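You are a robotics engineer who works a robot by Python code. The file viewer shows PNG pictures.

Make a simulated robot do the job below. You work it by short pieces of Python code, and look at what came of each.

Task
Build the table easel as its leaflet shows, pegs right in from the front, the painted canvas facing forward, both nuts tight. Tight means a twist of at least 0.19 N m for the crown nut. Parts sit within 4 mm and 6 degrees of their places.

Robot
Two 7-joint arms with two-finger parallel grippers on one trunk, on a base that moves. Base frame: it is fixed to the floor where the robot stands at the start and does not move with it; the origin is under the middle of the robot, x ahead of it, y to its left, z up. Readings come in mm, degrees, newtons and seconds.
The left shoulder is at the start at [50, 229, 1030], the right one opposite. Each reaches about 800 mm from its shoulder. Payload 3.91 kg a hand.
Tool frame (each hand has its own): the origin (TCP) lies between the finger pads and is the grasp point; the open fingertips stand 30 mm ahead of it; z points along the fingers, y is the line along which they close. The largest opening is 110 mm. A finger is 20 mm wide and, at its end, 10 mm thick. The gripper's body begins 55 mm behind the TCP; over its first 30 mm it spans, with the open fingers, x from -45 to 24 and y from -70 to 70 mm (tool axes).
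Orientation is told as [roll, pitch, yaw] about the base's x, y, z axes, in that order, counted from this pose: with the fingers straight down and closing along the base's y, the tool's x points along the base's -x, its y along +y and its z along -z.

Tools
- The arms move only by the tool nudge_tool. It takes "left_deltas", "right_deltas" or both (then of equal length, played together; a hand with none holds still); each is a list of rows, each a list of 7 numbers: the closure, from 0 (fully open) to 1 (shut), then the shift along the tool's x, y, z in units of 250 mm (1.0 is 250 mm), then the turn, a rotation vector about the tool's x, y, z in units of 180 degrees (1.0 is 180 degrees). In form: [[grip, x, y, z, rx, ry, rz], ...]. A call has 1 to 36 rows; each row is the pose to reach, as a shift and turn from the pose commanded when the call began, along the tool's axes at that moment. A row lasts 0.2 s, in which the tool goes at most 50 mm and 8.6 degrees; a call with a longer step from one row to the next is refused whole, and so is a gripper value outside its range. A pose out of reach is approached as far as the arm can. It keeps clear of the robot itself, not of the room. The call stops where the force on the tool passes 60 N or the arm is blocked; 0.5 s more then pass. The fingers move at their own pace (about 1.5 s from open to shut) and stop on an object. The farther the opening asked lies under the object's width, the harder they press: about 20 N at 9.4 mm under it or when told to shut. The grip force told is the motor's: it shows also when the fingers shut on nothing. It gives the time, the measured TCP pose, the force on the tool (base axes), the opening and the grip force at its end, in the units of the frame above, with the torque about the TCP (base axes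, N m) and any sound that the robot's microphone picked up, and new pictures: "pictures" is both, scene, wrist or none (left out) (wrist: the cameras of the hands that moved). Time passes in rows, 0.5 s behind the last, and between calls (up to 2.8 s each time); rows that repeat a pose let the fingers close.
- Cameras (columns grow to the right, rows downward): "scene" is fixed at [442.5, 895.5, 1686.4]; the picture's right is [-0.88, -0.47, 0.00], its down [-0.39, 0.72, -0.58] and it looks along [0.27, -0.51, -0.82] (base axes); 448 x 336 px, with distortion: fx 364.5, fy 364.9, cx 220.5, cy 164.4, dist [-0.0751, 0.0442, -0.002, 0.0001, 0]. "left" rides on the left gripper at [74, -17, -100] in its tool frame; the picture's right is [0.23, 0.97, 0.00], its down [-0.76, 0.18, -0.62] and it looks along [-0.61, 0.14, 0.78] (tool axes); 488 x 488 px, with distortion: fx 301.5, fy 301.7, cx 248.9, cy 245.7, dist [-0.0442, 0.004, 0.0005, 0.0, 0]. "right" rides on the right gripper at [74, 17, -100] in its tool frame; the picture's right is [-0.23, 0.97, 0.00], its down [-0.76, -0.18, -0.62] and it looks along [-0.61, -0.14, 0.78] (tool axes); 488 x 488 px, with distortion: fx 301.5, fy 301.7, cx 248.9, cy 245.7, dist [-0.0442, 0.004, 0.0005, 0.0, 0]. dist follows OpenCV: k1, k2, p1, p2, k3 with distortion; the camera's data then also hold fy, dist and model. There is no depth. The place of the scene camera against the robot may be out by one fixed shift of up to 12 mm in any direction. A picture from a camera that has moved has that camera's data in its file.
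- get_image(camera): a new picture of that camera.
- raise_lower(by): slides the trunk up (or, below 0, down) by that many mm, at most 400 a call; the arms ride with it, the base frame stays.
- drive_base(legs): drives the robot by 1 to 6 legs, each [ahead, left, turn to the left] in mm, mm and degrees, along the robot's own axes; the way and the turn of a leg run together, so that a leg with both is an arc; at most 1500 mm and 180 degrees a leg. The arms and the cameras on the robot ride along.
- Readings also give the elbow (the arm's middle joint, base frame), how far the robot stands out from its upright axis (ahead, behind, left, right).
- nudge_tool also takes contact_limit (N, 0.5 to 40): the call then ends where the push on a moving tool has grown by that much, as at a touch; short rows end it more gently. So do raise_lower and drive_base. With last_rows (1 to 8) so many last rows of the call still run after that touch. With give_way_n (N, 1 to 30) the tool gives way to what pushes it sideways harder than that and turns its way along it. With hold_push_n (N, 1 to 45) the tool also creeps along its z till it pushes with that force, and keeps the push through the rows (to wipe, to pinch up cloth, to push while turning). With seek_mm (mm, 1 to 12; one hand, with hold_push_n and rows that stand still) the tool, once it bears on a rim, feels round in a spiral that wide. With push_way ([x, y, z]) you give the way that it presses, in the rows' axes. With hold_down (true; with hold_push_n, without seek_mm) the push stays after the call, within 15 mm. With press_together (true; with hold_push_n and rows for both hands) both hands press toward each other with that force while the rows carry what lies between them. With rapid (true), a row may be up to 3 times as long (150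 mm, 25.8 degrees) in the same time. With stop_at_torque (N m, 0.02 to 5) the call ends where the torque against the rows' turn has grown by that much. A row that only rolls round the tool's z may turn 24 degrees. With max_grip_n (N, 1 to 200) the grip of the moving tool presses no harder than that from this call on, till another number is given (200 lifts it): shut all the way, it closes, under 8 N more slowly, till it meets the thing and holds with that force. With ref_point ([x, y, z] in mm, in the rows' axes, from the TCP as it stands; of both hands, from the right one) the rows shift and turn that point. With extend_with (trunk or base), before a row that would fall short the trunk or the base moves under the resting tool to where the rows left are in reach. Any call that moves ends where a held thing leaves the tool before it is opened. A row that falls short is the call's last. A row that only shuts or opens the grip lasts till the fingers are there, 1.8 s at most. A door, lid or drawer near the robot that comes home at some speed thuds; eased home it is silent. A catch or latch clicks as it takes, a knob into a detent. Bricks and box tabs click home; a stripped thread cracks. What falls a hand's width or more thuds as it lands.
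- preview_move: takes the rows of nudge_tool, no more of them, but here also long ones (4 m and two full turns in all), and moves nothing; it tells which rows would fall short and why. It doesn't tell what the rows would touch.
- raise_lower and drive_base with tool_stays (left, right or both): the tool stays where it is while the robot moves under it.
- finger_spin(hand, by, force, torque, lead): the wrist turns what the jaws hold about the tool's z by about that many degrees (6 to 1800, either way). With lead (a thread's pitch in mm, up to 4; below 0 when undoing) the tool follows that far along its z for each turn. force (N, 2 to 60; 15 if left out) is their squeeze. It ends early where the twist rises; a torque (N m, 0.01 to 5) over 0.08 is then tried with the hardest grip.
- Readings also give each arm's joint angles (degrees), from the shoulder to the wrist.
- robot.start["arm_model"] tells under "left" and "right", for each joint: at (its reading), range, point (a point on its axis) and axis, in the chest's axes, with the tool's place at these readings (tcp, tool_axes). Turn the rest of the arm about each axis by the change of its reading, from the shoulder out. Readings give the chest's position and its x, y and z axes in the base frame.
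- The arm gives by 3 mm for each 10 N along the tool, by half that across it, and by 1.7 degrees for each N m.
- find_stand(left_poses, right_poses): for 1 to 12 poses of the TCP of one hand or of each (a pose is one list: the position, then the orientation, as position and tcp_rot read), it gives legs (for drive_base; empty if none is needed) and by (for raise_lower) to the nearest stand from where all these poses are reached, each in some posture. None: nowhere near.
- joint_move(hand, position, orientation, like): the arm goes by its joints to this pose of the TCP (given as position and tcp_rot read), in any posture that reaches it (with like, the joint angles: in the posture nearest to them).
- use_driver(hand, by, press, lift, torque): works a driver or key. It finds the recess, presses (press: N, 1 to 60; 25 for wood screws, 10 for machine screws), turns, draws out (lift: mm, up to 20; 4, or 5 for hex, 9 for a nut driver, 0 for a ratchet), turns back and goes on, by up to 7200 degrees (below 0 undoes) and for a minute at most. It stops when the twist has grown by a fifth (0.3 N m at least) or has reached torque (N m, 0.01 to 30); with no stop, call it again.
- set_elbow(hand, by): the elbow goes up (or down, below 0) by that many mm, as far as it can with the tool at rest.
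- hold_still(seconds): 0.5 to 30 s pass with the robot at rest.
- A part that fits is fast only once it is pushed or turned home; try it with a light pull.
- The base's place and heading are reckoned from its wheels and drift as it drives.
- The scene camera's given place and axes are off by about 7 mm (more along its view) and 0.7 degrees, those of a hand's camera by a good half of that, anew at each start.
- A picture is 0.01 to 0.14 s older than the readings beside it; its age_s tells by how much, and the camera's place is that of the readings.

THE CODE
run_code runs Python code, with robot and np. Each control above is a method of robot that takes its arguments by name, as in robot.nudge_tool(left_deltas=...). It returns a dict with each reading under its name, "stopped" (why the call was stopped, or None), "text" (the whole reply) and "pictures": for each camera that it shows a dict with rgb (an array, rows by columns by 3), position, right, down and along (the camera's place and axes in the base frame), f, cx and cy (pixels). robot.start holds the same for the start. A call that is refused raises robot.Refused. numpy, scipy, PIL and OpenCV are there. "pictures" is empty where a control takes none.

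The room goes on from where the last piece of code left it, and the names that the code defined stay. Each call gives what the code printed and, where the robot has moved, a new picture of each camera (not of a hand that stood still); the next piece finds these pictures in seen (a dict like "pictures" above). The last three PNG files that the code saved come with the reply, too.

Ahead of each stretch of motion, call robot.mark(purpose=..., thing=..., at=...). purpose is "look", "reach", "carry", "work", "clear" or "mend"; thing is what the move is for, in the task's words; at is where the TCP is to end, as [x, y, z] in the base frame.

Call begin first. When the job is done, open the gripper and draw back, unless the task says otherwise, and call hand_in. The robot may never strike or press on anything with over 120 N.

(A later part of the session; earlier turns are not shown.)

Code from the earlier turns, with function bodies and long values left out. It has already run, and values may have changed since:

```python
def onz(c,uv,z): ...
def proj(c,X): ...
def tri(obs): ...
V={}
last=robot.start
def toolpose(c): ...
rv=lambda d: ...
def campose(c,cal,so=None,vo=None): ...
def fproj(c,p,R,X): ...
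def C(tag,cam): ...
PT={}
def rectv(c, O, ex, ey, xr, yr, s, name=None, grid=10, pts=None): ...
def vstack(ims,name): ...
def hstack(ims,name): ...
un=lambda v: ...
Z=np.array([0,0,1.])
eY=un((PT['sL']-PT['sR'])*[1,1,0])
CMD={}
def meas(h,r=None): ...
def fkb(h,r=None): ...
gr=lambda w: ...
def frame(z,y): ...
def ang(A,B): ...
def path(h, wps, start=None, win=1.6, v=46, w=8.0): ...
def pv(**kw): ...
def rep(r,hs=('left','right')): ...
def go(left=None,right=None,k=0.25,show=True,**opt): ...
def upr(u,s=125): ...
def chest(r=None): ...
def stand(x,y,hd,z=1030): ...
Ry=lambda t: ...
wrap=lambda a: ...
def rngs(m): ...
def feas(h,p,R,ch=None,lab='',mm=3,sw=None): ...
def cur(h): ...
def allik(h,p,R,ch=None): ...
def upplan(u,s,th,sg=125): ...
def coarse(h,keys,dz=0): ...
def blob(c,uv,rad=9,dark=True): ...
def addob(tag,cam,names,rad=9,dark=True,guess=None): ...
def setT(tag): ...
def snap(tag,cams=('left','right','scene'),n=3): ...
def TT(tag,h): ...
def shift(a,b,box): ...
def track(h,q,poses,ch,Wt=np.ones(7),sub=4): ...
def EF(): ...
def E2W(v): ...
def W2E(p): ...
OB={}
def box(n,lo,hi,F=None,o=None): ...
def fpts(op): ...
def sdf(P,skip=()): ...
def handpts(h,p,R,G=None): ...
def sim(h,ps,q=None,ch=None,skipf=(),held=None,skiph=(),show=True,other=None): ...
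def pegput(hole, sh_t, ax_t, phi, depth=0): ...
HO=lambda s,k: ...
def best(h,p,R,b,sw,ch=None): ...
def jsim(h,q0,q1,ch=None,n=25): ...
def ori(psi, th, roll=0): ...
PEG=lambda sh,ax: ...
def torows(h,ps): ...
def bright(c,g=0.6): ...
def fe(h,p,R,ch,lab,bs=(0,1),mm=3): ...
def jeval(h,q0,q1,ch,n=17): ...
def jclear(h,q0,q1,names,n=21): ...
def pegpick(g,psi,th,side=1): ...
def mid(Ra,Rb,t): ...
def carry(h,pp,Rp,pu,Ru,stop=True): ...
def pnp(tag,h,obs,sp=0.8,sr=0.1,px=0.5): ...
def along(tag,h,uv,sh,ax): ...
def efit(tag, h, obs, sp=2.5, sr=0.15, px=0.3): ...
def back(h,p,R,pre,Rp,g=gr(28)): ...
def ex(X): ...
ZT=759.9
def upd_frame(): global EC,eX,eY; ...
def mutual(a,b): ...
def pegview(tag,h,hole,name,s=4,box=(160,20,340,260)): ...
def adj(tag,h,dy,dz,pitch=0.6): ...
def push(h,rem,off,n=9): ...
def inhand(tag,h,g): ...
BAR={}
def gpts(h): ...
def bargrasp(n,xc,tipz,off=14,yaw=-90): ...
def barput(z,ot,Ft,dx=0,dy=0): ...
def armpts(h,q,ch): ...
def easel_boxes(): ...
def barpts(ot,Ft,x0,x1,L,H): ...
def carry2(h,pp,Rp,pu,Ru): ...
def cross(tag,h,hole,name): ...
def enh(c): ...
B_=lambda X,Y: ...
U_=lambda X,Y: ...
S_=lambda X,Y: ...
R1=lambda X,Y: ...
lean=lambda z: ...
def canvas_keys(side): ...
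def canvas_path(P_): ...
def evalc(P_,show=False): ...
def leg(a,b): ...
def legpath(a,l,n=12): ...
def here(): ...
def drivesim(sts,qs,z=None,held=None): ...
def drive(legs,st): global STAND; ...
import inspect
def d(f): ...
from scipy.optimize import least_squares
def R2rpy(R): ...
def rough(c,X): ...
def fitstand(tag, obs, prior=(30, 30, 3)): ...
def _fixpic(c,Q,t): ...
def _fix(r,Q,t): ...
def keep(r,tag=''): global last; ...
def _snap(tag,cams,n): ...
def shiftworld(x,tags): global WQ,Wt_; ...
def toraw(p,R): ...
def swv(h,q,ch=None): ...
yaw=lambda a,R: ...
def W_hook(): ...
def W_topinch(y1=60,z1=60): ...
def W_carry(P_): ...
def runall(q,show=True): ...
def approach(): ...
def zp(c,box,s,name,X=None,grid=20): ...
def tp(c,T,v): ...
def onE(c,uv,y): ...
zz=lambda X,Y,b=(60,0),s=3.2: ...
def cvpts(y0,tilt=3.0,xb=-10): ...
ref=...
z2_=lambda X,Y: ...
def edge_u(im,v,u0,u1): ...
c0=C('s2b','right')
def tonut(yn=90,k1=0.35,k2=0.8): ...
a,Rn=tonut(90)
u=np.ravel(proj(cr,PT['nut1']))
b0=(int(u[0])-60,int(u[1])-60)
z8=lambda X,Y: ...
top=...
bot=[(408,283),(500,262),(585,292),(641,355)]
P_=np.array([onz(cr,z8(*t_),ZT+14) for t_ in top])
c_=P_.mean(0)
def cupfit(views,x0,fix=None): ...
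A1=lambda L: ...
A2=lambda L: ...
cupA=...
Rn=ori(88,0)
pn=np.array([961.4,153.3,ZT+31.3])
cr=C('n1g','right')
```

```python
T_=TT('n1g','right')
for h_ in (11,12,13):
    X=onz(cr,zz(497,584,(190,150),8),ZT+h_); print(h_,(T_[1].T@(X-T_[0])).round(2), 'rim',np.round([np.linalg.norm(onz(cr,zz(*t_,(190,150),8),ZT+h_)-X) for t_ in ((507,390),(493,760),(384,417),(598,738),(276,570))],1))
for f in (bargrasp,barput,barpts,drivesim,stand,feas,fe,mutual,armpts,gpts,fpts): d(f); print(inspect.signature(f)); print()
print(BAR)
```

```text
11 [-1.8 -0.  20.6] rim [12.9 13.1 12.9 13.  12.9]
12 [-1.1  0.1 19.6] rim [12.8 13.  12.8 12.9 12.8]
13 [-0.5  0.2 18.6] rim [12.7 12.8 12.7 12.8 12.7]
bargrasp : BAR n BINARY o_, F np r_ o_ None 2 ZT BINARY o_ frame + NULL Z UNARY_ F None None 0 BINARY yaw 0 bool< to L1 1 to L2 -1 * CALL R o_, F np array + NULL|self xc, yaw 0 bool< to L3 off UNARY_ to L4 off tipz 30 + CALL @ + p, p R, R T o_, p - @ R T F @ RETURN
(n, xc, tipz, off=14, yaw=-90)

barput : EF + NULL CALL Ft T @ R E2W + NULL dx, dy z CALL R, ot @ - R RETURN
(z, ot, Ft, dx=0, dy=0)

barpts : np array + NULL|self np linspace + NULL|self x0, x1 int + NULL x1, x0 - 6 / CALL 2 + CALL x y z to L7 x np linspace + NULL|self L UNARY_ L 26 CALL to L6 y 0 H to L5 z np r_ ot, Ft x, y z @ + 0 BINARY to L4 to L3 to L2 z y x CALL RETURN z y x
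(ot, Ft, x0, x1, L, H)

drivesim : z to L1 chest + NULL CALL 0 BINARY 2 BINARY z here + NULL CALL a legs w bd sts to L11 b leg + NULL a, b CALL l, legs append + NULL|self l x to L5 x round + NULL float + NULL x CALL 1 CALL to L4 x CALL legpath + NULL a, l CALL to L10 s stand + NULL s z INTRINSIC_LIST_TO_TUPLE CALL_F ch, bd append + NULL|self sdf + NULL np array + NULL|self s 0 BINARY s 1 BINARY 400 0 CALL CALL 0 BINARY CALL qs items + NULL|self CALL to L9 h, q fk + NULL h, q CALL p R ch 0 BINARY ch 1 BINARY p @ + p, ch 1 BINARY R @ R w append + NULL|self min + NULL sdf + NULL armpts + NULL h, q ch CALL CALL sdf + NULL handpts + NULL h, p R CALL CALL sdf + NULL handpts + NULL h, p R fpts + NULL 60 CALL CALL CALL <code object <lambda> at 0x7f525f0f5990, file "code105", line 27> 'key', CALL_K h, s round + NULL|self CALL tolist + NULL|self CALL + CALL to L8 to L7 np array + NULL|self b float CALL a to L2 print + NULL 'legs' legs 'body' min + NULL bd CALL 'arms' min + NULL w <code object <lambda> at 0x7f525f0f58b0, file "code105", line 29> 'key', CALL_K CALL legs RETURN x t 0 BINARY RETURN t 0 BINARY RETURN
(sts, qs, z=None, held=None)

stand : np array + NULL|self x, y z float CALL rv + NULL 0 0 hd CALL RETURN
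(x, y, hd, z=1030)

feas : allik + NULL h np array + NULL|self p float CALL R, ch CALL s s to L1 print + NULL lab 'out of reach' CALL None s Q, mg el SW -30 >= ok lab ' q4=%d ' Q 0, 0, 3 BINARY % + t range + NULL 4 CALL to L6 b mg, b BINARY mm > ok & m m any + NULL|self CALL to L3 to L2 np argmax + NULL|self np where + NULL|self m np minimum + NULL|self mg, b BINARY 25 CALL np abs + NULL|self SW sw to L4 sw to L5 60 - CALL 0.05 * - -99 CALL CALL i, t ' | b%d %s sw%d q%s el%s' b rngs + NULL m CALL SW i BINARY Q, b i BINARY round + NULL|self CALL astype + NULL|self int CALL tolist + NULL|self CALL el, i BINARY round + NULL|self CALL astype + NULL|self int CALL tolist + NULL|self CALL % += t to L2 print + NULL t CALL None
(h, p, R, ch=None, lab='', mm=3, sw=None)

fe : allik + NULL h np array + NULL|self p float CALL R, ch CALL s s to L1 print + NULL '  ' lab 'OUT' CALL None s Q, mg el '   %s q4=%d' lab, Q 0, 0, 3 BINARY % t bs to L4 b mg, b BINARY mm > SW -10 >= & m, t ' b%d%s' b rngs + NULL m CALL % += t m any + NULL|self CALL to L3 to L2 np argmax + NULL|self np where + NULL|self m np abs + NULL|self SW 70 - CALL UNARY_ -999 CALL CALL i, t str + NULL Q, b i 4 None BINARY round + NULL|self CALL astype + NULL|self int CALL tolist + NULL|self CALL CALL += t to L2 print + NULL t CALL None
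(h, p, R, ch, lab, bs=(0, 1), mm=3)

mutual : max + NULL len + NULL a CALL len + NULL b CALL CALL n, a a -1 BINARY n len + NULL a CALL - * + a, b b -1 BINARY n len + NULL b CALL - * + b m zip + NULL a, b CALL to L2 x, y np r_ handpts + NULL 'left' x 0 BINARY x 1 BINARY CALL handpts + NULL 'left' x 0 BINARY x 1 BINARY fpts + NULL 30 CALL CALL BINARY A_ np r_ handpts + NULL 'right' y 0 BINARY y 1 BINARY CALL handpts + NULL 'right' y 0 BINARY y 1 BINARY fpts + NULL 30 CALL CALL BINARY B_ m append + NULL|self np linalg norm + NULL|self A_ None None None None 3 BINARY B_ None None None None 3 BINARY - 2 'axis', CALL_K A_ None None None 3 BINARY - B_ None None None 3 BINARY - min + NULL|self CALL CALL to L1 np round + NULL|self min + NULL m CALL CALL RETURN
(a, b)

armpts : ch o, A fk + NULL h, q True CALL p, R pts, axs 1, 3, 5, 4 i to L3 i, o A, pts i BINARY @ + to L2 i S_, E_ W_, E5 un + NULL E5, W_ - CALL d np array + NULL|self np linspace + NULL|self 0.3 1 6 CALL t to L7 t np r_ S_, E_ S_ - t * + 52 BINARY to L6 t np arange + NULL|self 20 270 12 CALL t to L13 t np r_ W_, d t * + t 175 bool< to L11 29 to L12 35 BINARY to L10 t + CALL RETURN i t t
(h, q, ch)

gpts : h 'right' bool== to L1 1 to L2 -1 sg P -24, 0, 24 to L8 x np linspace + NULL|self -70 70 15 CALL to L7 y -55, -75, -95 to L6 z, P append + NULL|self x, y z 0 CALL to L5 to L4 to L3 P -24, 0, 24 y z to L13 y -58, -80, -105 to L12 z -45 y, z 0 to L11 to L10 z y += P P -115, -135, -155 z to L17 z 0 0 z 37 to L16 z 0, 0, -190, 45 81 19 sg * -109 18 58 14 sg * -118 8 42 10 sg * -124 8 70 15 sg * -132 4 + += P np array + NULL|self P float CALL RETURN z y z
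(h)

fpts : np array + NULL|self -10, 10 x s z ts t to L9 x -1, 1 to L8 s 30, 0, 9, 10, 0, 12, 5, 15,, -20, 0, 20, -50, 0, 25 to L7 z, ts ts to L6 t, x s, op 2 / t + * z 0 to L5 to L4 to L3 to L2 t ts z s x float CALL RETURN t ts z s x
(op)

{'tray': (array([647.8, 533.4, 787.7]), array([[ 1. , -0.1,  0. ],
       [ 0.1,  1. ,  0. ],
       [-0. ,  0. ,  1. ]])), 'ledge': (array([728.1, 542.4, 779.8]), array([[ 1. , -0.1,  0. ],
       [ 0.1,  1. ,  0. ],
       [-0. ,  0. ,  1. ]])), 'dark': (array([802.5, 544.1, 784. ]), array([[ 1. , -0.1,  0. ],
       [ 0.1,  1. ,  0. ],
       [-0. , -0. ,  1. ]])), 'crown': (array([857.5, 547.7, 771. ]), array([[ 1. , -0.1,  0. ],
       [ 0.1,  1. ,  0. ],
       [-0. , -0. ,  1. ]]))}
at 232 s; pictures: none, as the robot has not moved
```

```python
PT['cupA']=np.r_[cupA[:2],ZT+32]
gd=bargrasp('dark',-6,9,19); gc=bargrasp('crown',0,1.5,19)
print(gd[0],gc[0])
def keyposes():
    K={}
    K['L dark pick']=('left',gd[0],gd[1]); K['L crown pick']=('left',gc[0],gc[1])
    K['L dark over']=('left',)+barput(394+8+24,gd[2],gd[3],-3); K['L dark put']=('left',)+barput(342,gd[2],gd[3],-3)
    K['L crown over']=('left',)+barput(394+8+11,gc[2],gc[3],-3)
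    K['R push']=('right',E2W((-60,0,240)),ori(15,90))
    K['R push top']=('right',E2W((-60,0,240)),ori(15,90,180))
    K['R nut hi']=('right',E2W((-3,-90,394+32+10)),ori(5,0))
    K['R nut lo']=('right',E2W((-3,-90,381+32)),ori(5,0))
    K['R cupA']=('right',PT['cupA']+Z*5-15*ori(35,40)[:,2],ori(35,40))
    return K
for st in ((245,230,-14,1198),(245,230,-14,1275),(248,215,-8,1240),(242,260,-12,1240)):
    print(st); ch=stand(*st)
    for k,(h,p,R) in keyposes().items(): fe(h,p,R,ch,k)
```

```text
[797.8 524.7 798.9] [858.8 528.8 791.4]
(245, 230, -14, 1198)
   L dark pick q4=76 b0[(25, 130)][-121, 83, 120] b1[(-10, 130)][59, -83, -60]
   L crown pick q4=54 b0[(25, 140)][-118, 79, 111] b1[(-10, 140)][62, -79, -69]
   L dark over q4=82 b0[(110, 155)][-58, 97, 167] b1[(90, 155)][108, -109, -7]
   L dark put q4=91 b0[(120, 150)][-57, 82, 168] b1[(80, 150)][96, -109, -3]
   L crown over q4=83 b0[(105, 150)][-63, 98, 169] b1[(85, 150)][103, -111, -6]
   R push q4=116 b0[(-10, 110)][141, 75, -88] b1[(-10, 140)][-39, -75, 92]
   R push top q4=116 b0[(-10, 110)][141, 75, 92] b1[(-10, 140)][-39, -75, -88]
   R nut hi q4=62 b0[(85, 160)][-83, 110, -135] b1[(85, 160)][97, -110, 45]
   R nut lo q4=65 b0[(80, 160)][-88, 110, -134] b1[(80, 160)][92, -110, 46]
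   R cupA q4=47 b0[(-5, 75), (115, 135)][-110, 35, 168] b1[(-10, 135)][70, -35, -12]
(245, 230, -14, 1275)
   L dark pick q4=63 b0[(25, 140)][-124, 73, 115] b1[(-10, 140)][56, -73, -65]
   L crown pick q4=34 b0[(25, 145)][-118, 67, 102] b1[(-10, 145)][62, -67, -78]
   L dark over q4=90 b0[(120, 150)][-56, 82, 167] b1[(80, 150)][96, -109, -3]
   L dark put q4=95 b0[(130, 150)][-56, 67, 167] b1[(70, 150)][82, -110, -3]
   L crown over q4=91 b0[(120, 150)][-58, 80, 167] b1[(75, 150)][91, -111, -4]
   R push q4=104 b0[(-10, 120)][131, 72, -78] b1[(-10, 125)][-49, -72, 102]
   R push top q4=104 b0[(-10, 120)][131, 72, 102] b1[(-10, 125)][-49, -72, -78]
   R nut hi q4=70 b0[(70, 160)][-99, 112, -133] b1[(70, 160)][81, -112, 47]
   R nut lo q4=72 b0[(70, 160)][-100, 110, -132] b1[(70, 160)][80, -110, 48]
   R cupA q4=9 b0[(-10, 135)][-76, 28, 127] b1[(-10, 120)][104, -28, -53]
(248, 215, -8, 1240)
   L dark pick q4=63 b0[(25, 140)][-121, 77, 114] b1[(-10, 140)][59, -77, -66]
   L crown pick q4=32 b0[(25, 145)][-116, 71, 100] b1[(-10, 145)][64, -71, -80]
   L dark over q4=83 b0[(100, 155)][-68, 99, 169] b1[(85, 155)][101, -109, -8]
   L dark put q4=90 b0[(115, 155)][-64, 81, 168] b1[(75, 155)][88, -109, -7]
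   L crown over q4=84 b0[(100, 155)][-70, 97, 168] b1[(80, 155)][96, -110, -9]
   R push q4=112 b0[(-10, 115)][135, 80, -83] b1[(-10, 130)][-45, -80, 97]
   R push top q4=112 b0[(-10, 115)][135, 80, 97] b1[(-10, 130)][-45, -80, -83]
   R nut hi q4=75 b0[(80, 160)][-87, 109, -126] b1[(80, 160)][93, -109, 54]
   R nut lo q4=77 b0[(75, 160)][-92, 110, -126] b1[(75, 160)][88, -110, 54]
   R cupA q4=49 b0[(-5, 55), (130, 135)][-125, 37, 167] b1[(-10, 135)][64, -31, -7]
(242, 260, -12, 1240)
   L dark pick q4=68 b0[(25, 135)][-122, 77, 121] b1[(-10, 135)][58, -77, -59]
   L crown pick q4=42 b0[(25, 145)][-118, 73, 109] b1[(-10, 145)][62, -73, -71]
   L dark over q4=79 b0[(110, 155)][-62, 94, 169] b1[(80, 155)][97, -112, -6]
   L dark put q4=86 b0[(120, 155)][-60, 78, 169] b1[(70, 155)][83, -112, -4]
   L crown over q4=80 b0[(110, 155)][-63, 91, 168] b1[(80, 155)][95, -110, -6]
   R push q4=114 b0[(-10, 125)][133, 70, -82] b1[(-10, 125)][-47, -70, 98]
   R push top q4=114 b0[(-10, 125)][133, 70, 98] b1[(-10, 125)][-47, -70, -82]
   R nut hi q4=72 b0[(80, 155)][-88, 109, -134] b1[(80, 155)][92, -109, 46]
   R nut lo q4=74 b0[(75, 155)][-93, 110, -133] b1[(75, 155)][87, -110, 47]
   R cupA q4=39 b0[(-10, 135)][-101, 31, 154] b1[(-10, 130)][79, -31, -26]
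at 232 s; pictures: none, as the robot has not moved
```

```python
OB.pop('cupA'); box('cupA',(-19,-19,0),(19,19,32),np.eye(3),np.r_[cupA[:2],ZT])
o_,A_c=chest(); hd_=here()[2]
pt=o_+A_c@np.array([400,-135,-225.]); Rt=ori(hd_+5,80)
p_,R_=CMD['right']
a=path('right',[(p_+Z*25,R_,None,0.5),(p_+Z*85+np.array([-15,-25,0]),R_@rv([0,0,0]),None,1),(np.array([850,25,945.]),mid(R_,Rt,0.6)),(pt,Rt)])
s=sim('right',a[1:]); print(' '.join(str(x.round().astype(int)) for x,e in s['tr'][::2]),swv('right',s['q'])); pv(right=a)
F2=(243,222,-10)
qs={'left':np.array(last['left_joint angles']),'right':s['q']}
for route in ([(235,-290,38),F2],[(300,-370,60),(225,-150,15),F2],[(270,-340,50),(222,-100,10),F2]):
    drivesim(route,qs,z=1235)
```

```text
right 14 rows err 0.0 margin 4 (j4 row 10) arm (157.2, 'wall', 5, 6) hand (76.1, 'rack', 39, 0) fing (28.3, 'rack', 12, 0) held None qend [-18, 15, -27, 136, -37, -42, 38]
[ 45  30 -26  55  39 -92   1] [  38   35  -22   78   42 -101   10] [ 24  40 -15 102  41 -95  19] [  9  42 -10 121  34 -84  25] [ -4  40  -7 135  20 -72  30] [-11  29 -16 140  -6 -61  33] [-17  17 -26 137 -32 -46  37] (1, np.float64(5.0), array([ 848., -435.,  903.]))
15 rows: every row is in reach
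legs [[-60.6, 340.7, -49.3], [135.6, 509.6, -48.0]] body 321.1 arms (18.1, 'canvas', 13, 'left', [243.0, 222.0, -10.0])
legs [[-53.6, 252.9, -27.3], [76.4, 226.0, -45.0], [34.5, 373.8, -25.0]] body 321.1 arms (18.1, 'canvas', 13, 'left', [243.0, 222.0, -10.0])
legs [[-58.7, 288.9, -37.3], [80.0, 236.6, -40.0], [21.1, 323.6, -20.0]] body 321.1 arms (18.1, 'canvas', 13, 'left', [243.0, 222.0, -10.0])
at 232 s; pictures: scene
```

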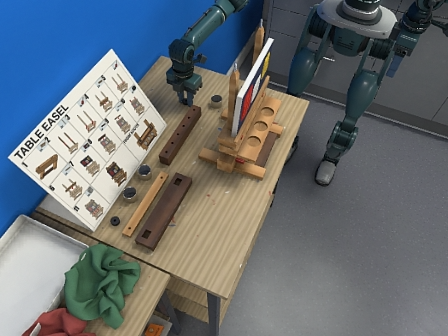

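```python
pl_,Rl_=CMD['left']; plt=o_+A_c@np.array([320,310,-135.])
al=path('left',[(plt,Rl_,gr(76),-12)])
sl=sim('left',al); qs={'left':sl['q'],'right':s['q']}
legs=drivesim([(235,-290,38),F2],qs,z=1196)
r=pv(left=al,right=a)
if 'every row' in r['text']:
    robot.mark(purpose='carry',thing='first nut (picked up early)',at=toraw(pt,Rt)[0])
    r=go(left=al,right=a); snap('t3')
    zp(C('t3','right'),(190,150,310,270),6,'a.png')
```

```text
left 14 rows err 0.0 margin 12 (j4 row 7) arm (365.7, 'canvas', 6, 0) hand (294.5, 'canvas', 141, 0) fing (304.0, 'trayShelf', 10, 0) held None qend [139, 78, -130, 132, 102, -90, -39]
legs [[-60.6, 340.7, -49.3], [135.6, 509.6, -48.0]] body 321.1 arms (62.8, 'canvas', 10, 'right', [243.0, 222.0, -10.0])
15 rows: every row is in reach
t 235.5 stopped: None
left p [ 259.3  -55.5 1060.3] rpy [ 0.2 -0.1 -2. ] | -cmd [-1.5 -0.2 -0.4] [-0.04, -0.17, 0.0] fk-cmd [-0.7  0.5 -0.6] 
   F [0.6, -0.7, 0.4] T [0.02, 0.04, 0.04] open 76.0 gf 0.1 q [132.6, 78.8, -123.5, 131.5, 101.2, -91.1, -38.8] elb [31.6, -249.3, 1239.8]
right p [710.3   2.1 971.4] rpy [ -0.7 -80.3  93.1] | -cmd [ 1.2 -1.5  0.7] [0.31, -0.11, 0.12] fk-cmd [ 0.4 -0.9  0.3] 
   F [0.6, 0.1, -0.1] T [-0.04, -0.05, 0.03] open 24.0 gf 19.8 q [-18.5, 15.1, -26.7, 136.5, -36.8, -42.1, 38.3] elb [856.4, -428.6, 903.0]
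   left joints allow a turn about the tool's z of: [130.0, -210.0]
   right joints allow a turn about the tool's z of: [20.0, -300.0]
   chest position: [551.4, -392.0, 1195.5]
at 235 s; pictures: scene, right, left, a.png
```

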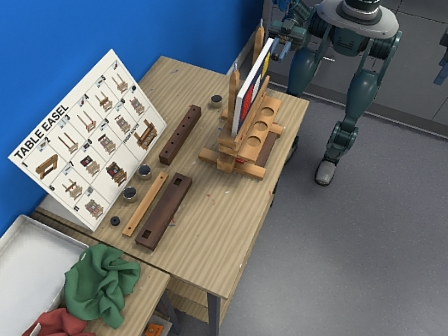

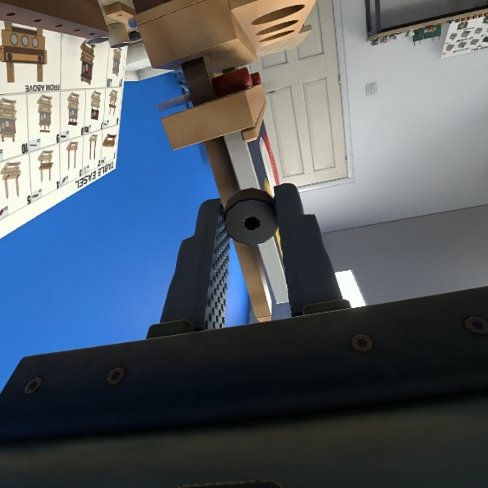

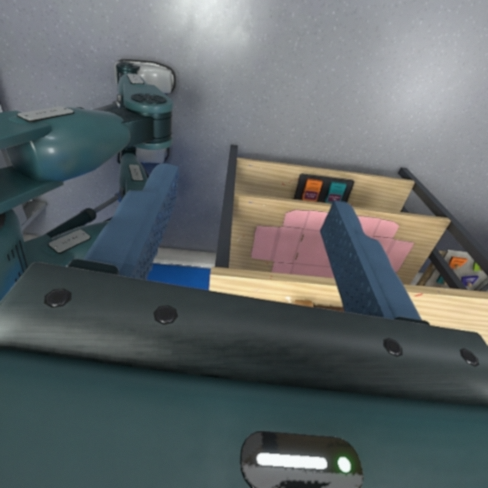

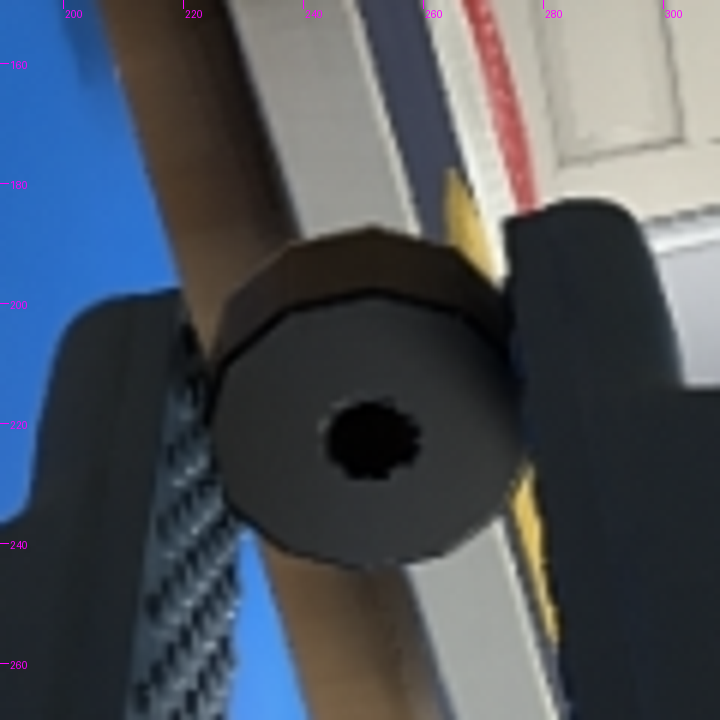

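```python
snap('t3',n=8); cr=C('t3','right')
zp(cr,(130,0,330,170),6,'a.png')
im=V['t3']['right']['rgb'].astype(float)
from PIL import Image
Image.fromarray((255*(im[0:170,130:330]/255)**0.55).astype(np.uint8)).resize((1200,1020),Image.BICUBIC).save('b.png')
```

```text
at 235 s; pictures: a.png, b.png
```

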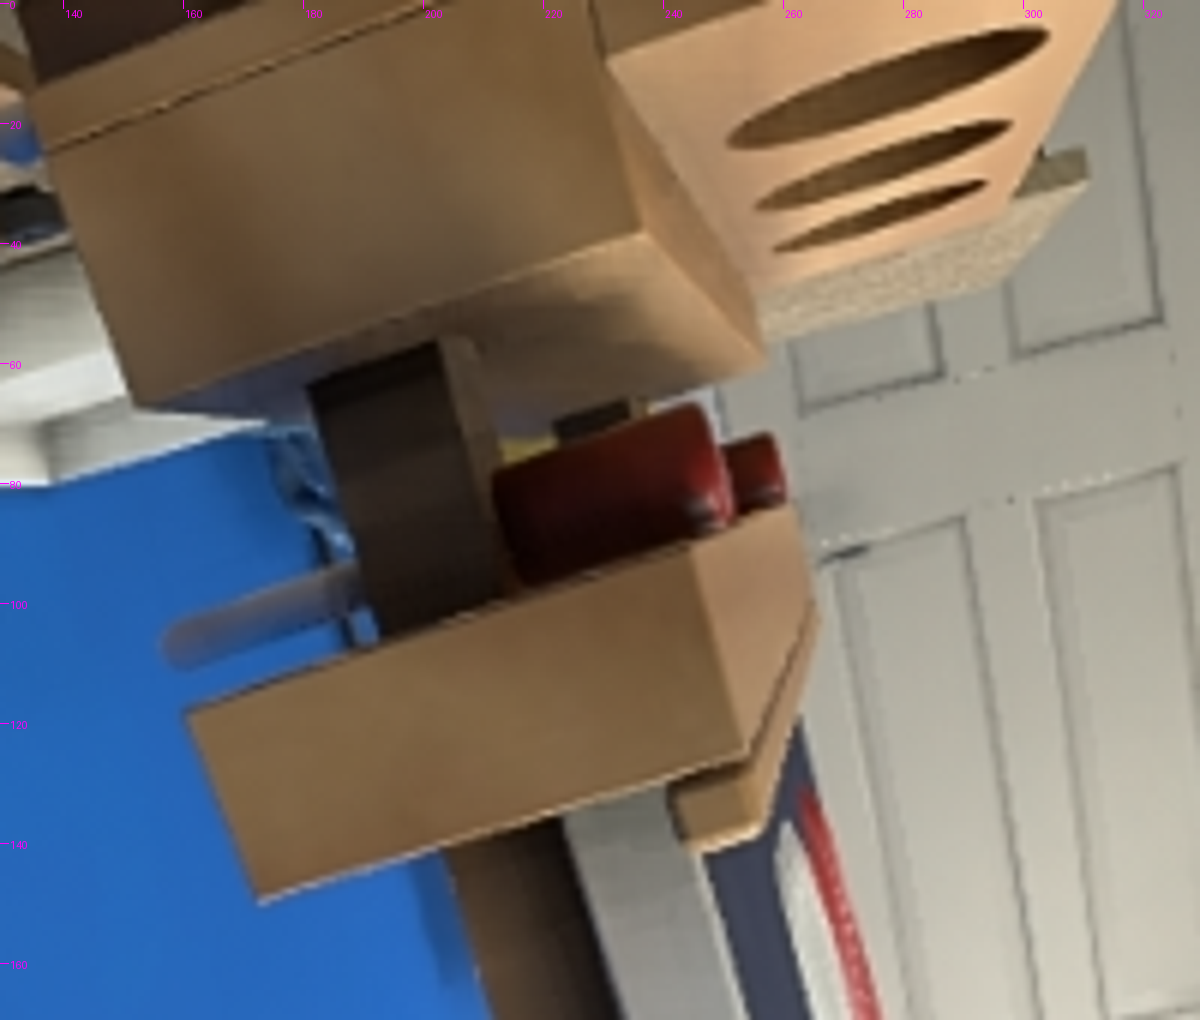

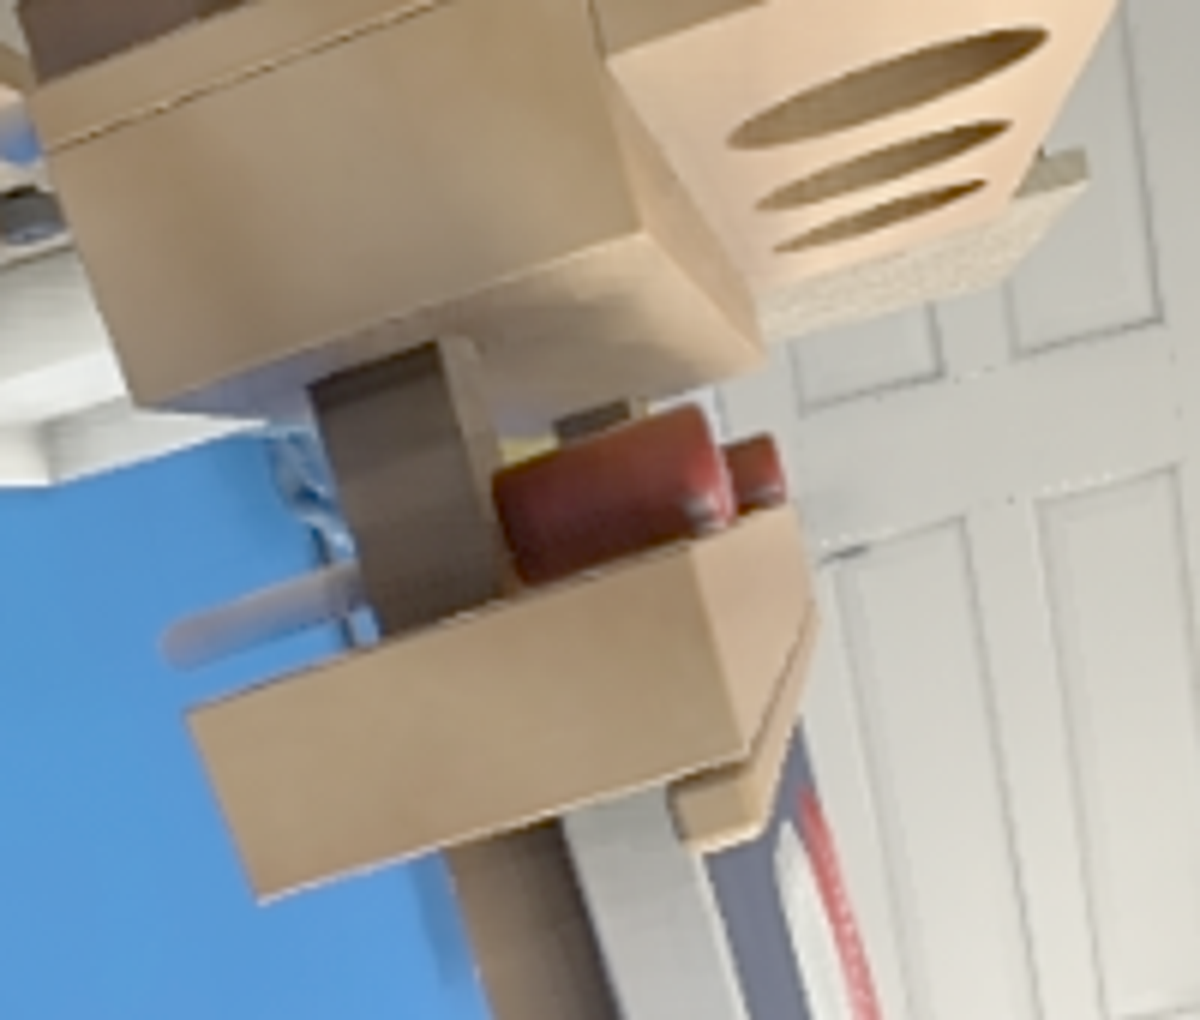

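```python
z6=lambda X,Y:zz(X,Y,(130,0),6)
print('ledge',[onE(cr,z6(*t_),-138) for t_ in ((186,713),(692,543),(258,904),(748,752))])
print('tray',[onE(cr,z6(*t_),-138) for t_ in ((135,408),(640,232),(608,62),(45,152),(770,0))])
print('peg',[onE(cr,z6(*t_),-90) for t_ in ((160,650),(495,475),(700,402),(525,583))])
legs=drivesim([(235,-290,38),F2],{'left':np.array(last['left_joint angles']),'right':np.array(last['right_joint angles'])})
robot.mark(purpose='reach',thing='clamp bar',at=toraw(gd[0],gd[1])[0])
drive(legs,3); snap('s3')
Image.fromarray(V['s3']['right']['rgb']).resize((976,976),Image.BICUBIC).save('a.png')
Image.fromarray(V['s3']['left']['rgb']).resize((976,976),Image.BICUBIC).save('b.png')
zp(C('s3','scene'),(210,10,290,150),7,'c.png',cvpts(0,3.5,-12.5)+ref)
```

```text
ledge [array([  17.6, -138. ,  158.4]), array([ -35.4, -138. ,  155. ]), array([  16.8, -138. ,  177.9]), array([ -36.5, -138. ,  174.4])]
tray [array([  12.8, -138. ,  131.9]), array([ -36.7, -138. ,  129.7]), array([ -37., -138.,  117.]), array([  13.5, -138. ,  110.9]), array([ -51.4, -138. ,  116.1])]
peg [array([ 36.3, -90. , 152.2]), array([ -9.9, -90. , 143.4]), array([-35.1, -90. , 141.6]), array([-10.2, -90. , 155.4])]
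legs [[-60.5, 340.8, -49.3], [135.6, 509.6, -48.0]] body 321.1 arms (63.6, 'canvas', 10, 'right', [243.0, 222.0, -10.0])
t 243.7 stopped: None
left p [ 599.7  486.2 1061. ] rpy [  0.3  -0.1 -96.9] | -cmd [ 0.2  0.3 -0.7] [-0.16, -0.04, -0.04] fk-cmd [ 0.7  0.3 -0. ] 
   F [-0.2, -0.0, -0.9] T [0.01, -0.01, -0.04] open 76.0 gf 0.0 q [132.7, 78.8, -123.5, 131.5, 101.2, -91.1, -38.7] elb [423.2, 729.9, 1241.6]
right p [620.6  33.9 970.1] rpy [ -0.7 -80.1  -1.7] | -cmd [ 0.7 -0.  -1.7] [-0.12, -0.01, 0.15] fk-cmd [-0.6 -0.8 -0.4] 
   F [0.8, 0.0, 0.8] T [0.03, -0.03, 0.04] open 24.0 gf 20.2 q [-18.5, 15.2, -26.6, 136.5, -36.6, -42.2, 38.2] elb [176.5, -75.1, 902.4]
   chest position: [250.2, 224.6, 1196.4]
[252.3, 226.1, -8.8] [241.3 220.4  -7.6]
at 244 s; pictures: scene, right, left, a.png, b.png, c.png
```

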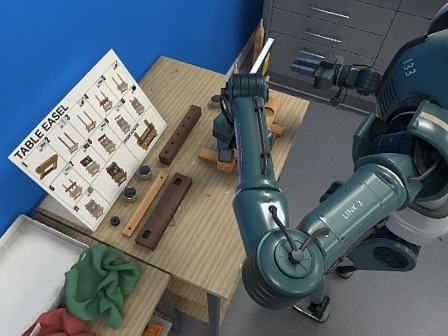

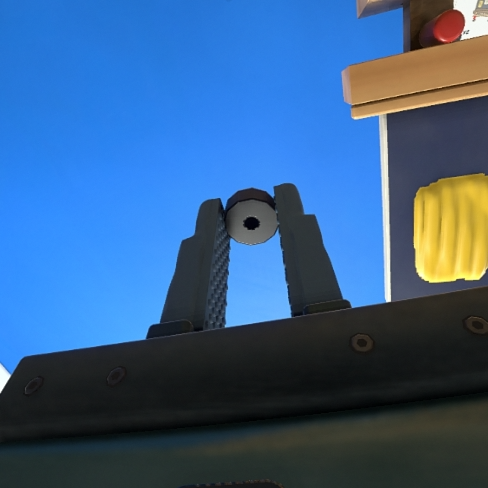

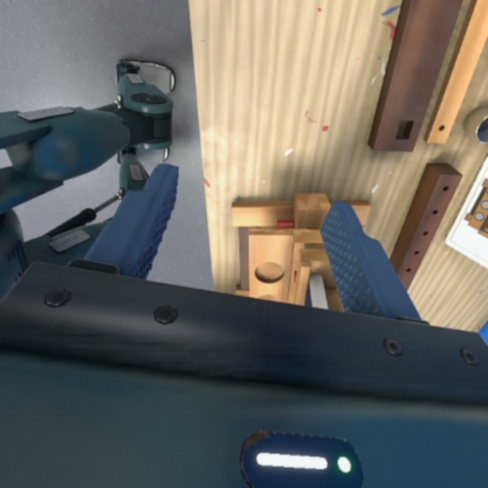

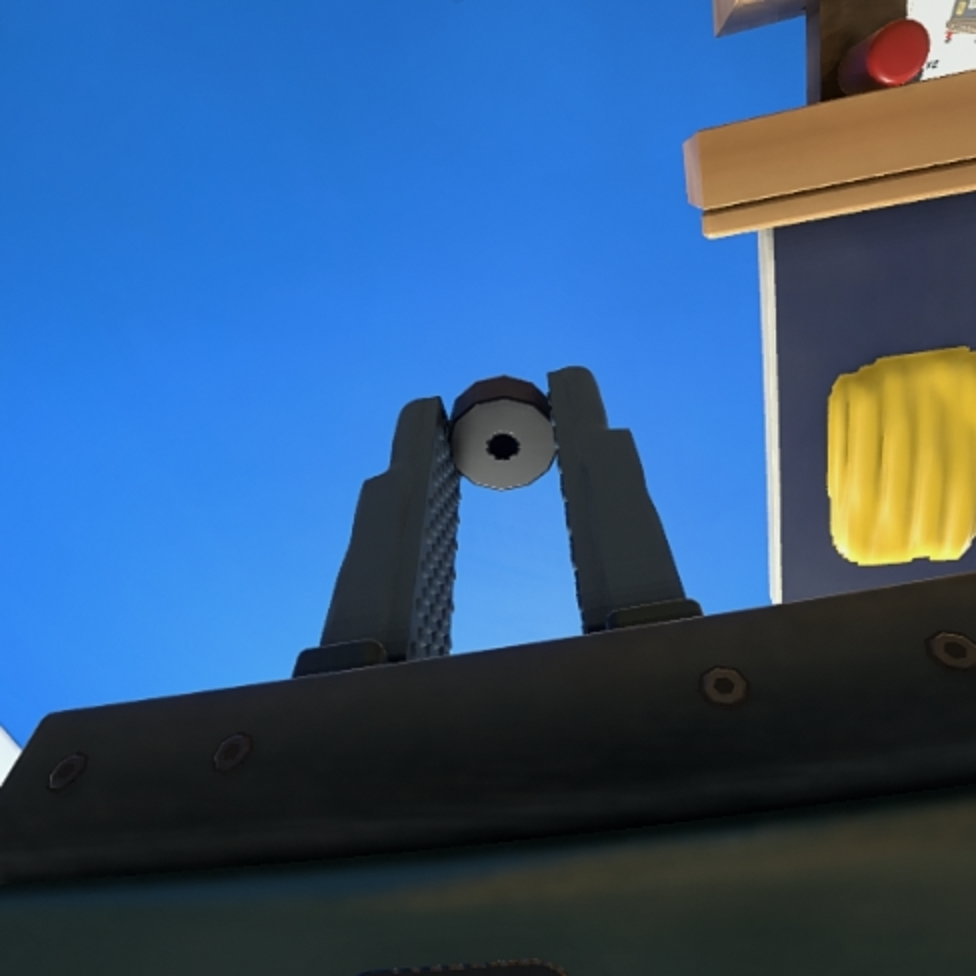

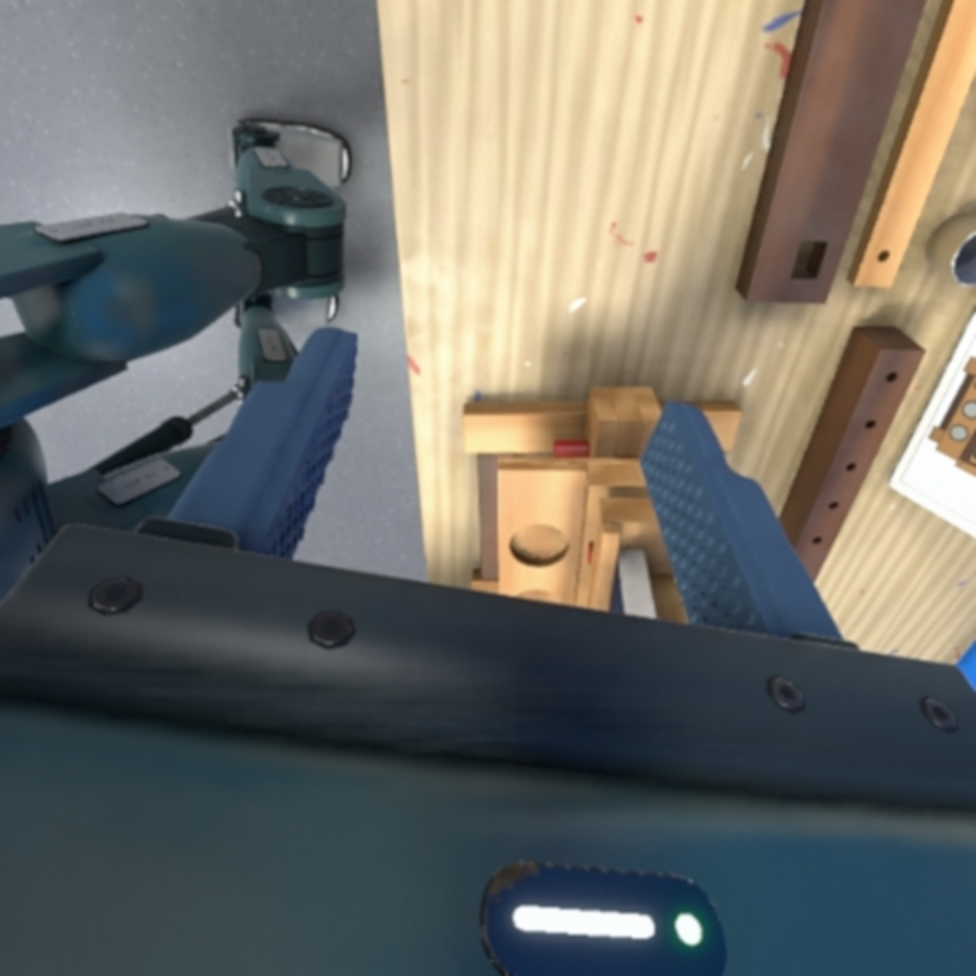

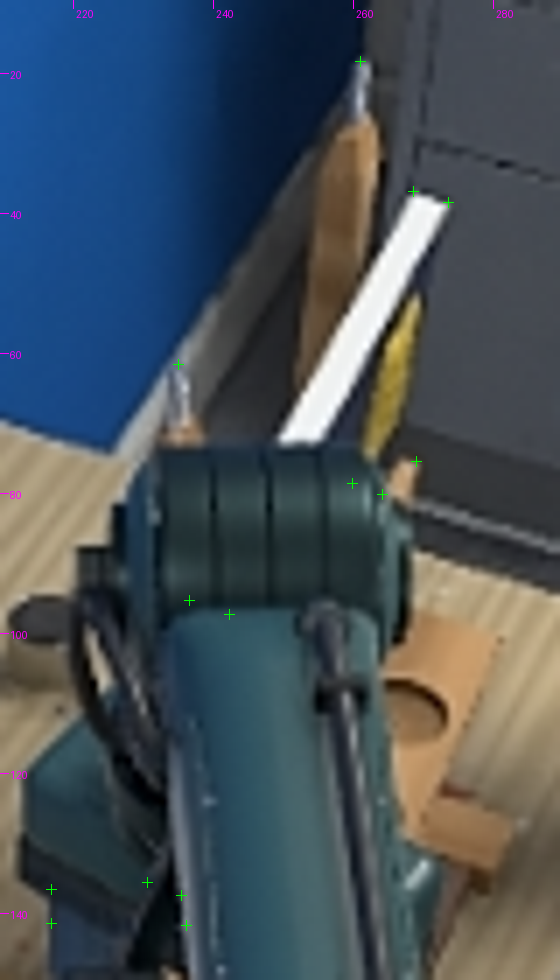

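```python
snap('s3',n=6); cl=C('s3','left'); cr=C('s3','right')
h2=lambda X,Y:(X/2-0.5,Y/2-0.5)
obs=[]
for nm,X,uv,dk in [('cr1',PT['cr1'],(883,256),1),('g6',PT['g6']-35*Z,(891,377),1),('g5',PT['g5']-35*Z,(870,424),1),('g4',PT['g4']-35*Z,(851,467),1),('g3',PT['g3']-35*Z,(833,505),1),('g2',PT['g2']-35*Z,(817,541),1)]:
    obs.append(('left',X,blob(cl,h2(*uv),rad=5)))
obs+=[('left',PT['w4'],h2(749,378)),('left',PT['w3'],h2(577,304)),('left',PT['w2'],h2(527,363)),('left',PT['red'],h2(414,365))]
x3=fitstand('s3',obs); shiftworld(x3,['s3']); print(here())
cl=C('s3','left'); cr=C('s3','right')
EPr=[E2W(e) for e in ((-35.4,-138,155),(-36.5,-138,174.4),(-37,-136,182),(-35.1,-90,147.6),(-36.7,-138,129.7),(-31.5,-120.4,230),(-33.5,-120.4,260),(-17.5,-120.4,230),(-9,-101,145),(7,-101,145))]
zp(cr,(328,0,488,310),3.6,'a.png',EPr)
zp(cl,(220,100,460,320),4.5,'b.png',[PT['dk1'],E2W((-61,62,114)),E2W((-22.5,119.5,326)),E2W((-36.5,119.5,325)),E2W((-88,118,114))])
```

```text
stand [  5.3 -10.9  -1.7] res [0.0, -0.0, -0.5, 0.0, -0.1, -0.1, 0.1, 0.1, -0.1, -0.2, 0.2, -0.0, 0.0, -0.1, 0.1, 0.5, 1.0, -0.0, -0.4, -0.4]
[247.  224.2  -9.2]
at 244 s; pictures: a.png, b.png
```

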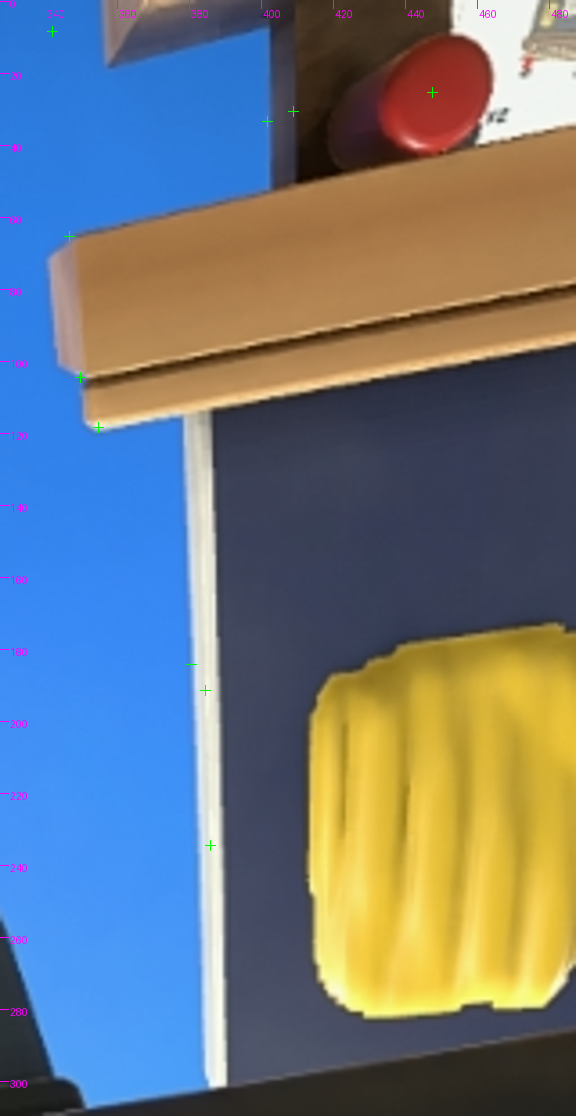

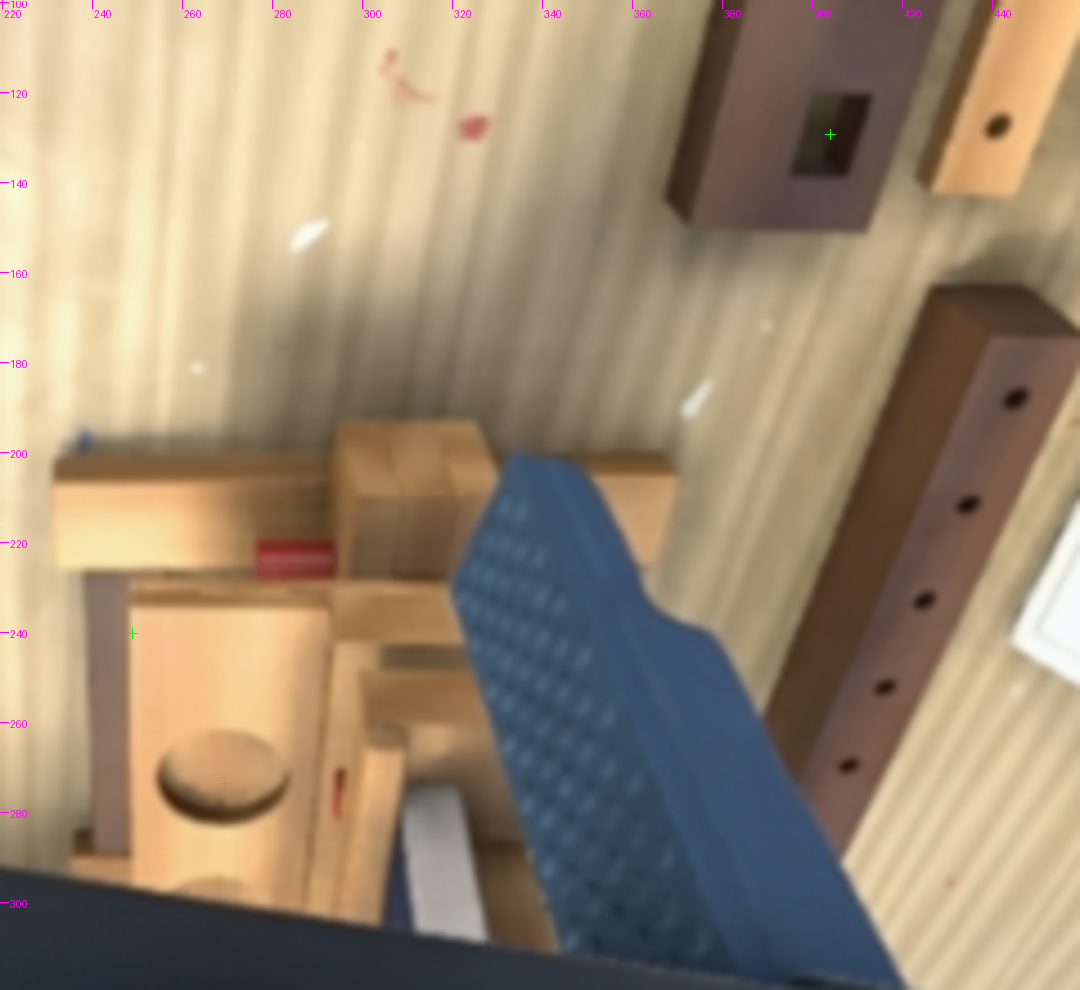

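```python
gd=bargrasp('dark',-6,8.5,19); pd,Rd,otd,Ftd=gd
hb=barpts(otd,Ftd,-32,20,126,-24)
a1=path('left',[(pd+np.array([-50,-10,130]),Rd,gr(72)),(pd+Z*55,Rd,gr(72),0.7)])
a2=path('left',[(pd,Rd,gr(66),0.4)],start=a1[-1])
pov,Rov=barput(394+7+24,otd,Ftd,lean(394),-0.6)
a3=path('left',[(pd+Z*30,Rd,1,0.5),(np.array([745,520,pov[2]-30]),Rd),(np.array([722,470,pov[2]+8]),Rov),(pov+Z*8+eY*30,Rov),(pov,Rov,None,0.4)],start=(pd,Rd,1))
a4=path('left',[(pov-Z*85,Rov)],start=a3[-1])
s1=sim('left',a1); s2=sim('left',a2,q=s1['q'],skipf=('dark','table')); s3=sim('left',a3,q=s2['q'],held=hb,skiph=('dark','table'),skipf=('dark','table')); s4=sim('left',a4,q=s3['q'])
print(' '.join(str(x.round().astype(int)) for x,e in (s1['tr']+s3['tr'])[::2]))
pv(left=a1+a2+a3+a4)
```

```text
left 9 rows err 0.0 margin 14 (j4 row 0) arm (160.1, 'canvas', 6, 4) hand (101.0, 'canvas', 141, 1) fing (40.7, 'dark', 0, 8) held None qend [96, 52, -129, 79, 102, -57, -54]
left 5 rows err 0.0 margin 18 (j3 row 0) arm (160.8, 'ledgeOn', 6, 4) hand (63.1, 'cupBC', 132, 4) fing (8.1, 'crown', 28, 4) held None qend [88, 48, -129, 72, 103, -51, -56]
left 20 rows err 0.0 margin 12 (j6 row 11) arm (163.3, 'ledgeOn', 6, 0) hand (69.5, 'cupBC', 132, 0) fing (34.9, 'crown', 28, 0) held (6.0, 'stR', 321, 19) qend [131, 16, -110, 78, 129, -92, -20]
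left 4 rows err 0.0 margin 24 (j6 row 0) arm (161.0, 'stL', 10, 3) hand (47.5, 'stR', 138, 3) fing (21.5, 'canvas', 0, 3) held None qend [125, 17, -114, 87, 124, -81, -16]
[ 131   78 -125  130  100  -89  -39] [ 122   72 -129  118   95  -78  -41] [ 111   63 -131  101   96  -67  -44] [ 101   56 -130   87   99  -60  -50] [  96   52 -129   79  102  -57  -54] [  92   50 -129   76  102  -54  -55] [ 104   56 -130   87  100  -63  -52] [ 116   61 -128   93  102  -75  -50] [ 126   62 -125   95  106  -87  -50] [ 135   61 -121   92  111  -99  -49] [ 139   54 -117   93  118 -103  -41] [ 137   43 -115   93  123  -99  -31] [ 134   30 -112   88  127  -95  -24] [ 132   19 -110   81  129  -93  -20] [ 131   16 -110   78  129  -92  -20]
38 rows: every row is in reach
at 244 s; pictures: scene
```

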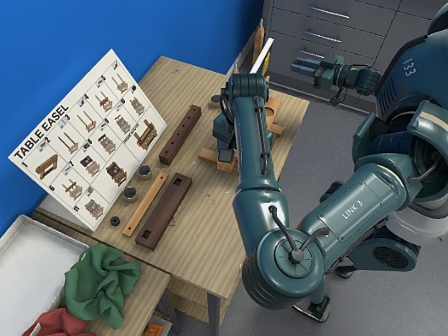

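```python
a1=path('left',[(pd+np.array([-50,-10,130]),Rd,gr(70)),(pd+Z*50,Rd,gr(66),0.7)])
r=go(left=a1); snap('dkh',n=4); cl=C('dkh','left')
o_d,F_d=BAR['dark']
zp(cl,(120,0,400,330),3.4,'a.png',[PT['dk1'],PT['dk2'],PT['cr1'],PT['cr2']]+[o_d+F_d@np.array([x_,y_,0]) for x_ in (-32,20) for y_ in (-60,0,60,125)])
```

```text
t 246.0 stopped: None
left p [798.6 525.2 847.8] rpy [ -0.3  -0.1 -85.9] | -cmd [ 0.8  0.5 -0.6] [-0.12, 0.29, 0.13] fk-cmd [ 1.2 -1.1 -0.6] 
   F [-0.5, -0.8, -0.2] T [-0.01, 0.02, 0.02] open 67.0 gf 0.0 q [91.3, 52.8, -123.0, 78.0, 98.6, -59.2, -54.3] elb [570.6, 645.8, 1188.9]
   left joints allow a turn about the tool's z of: [110.0, -230.0]
   chest position: [250.6, 225.0, 1196.1]
at 246 s; pictures: scene, left, a.png
```

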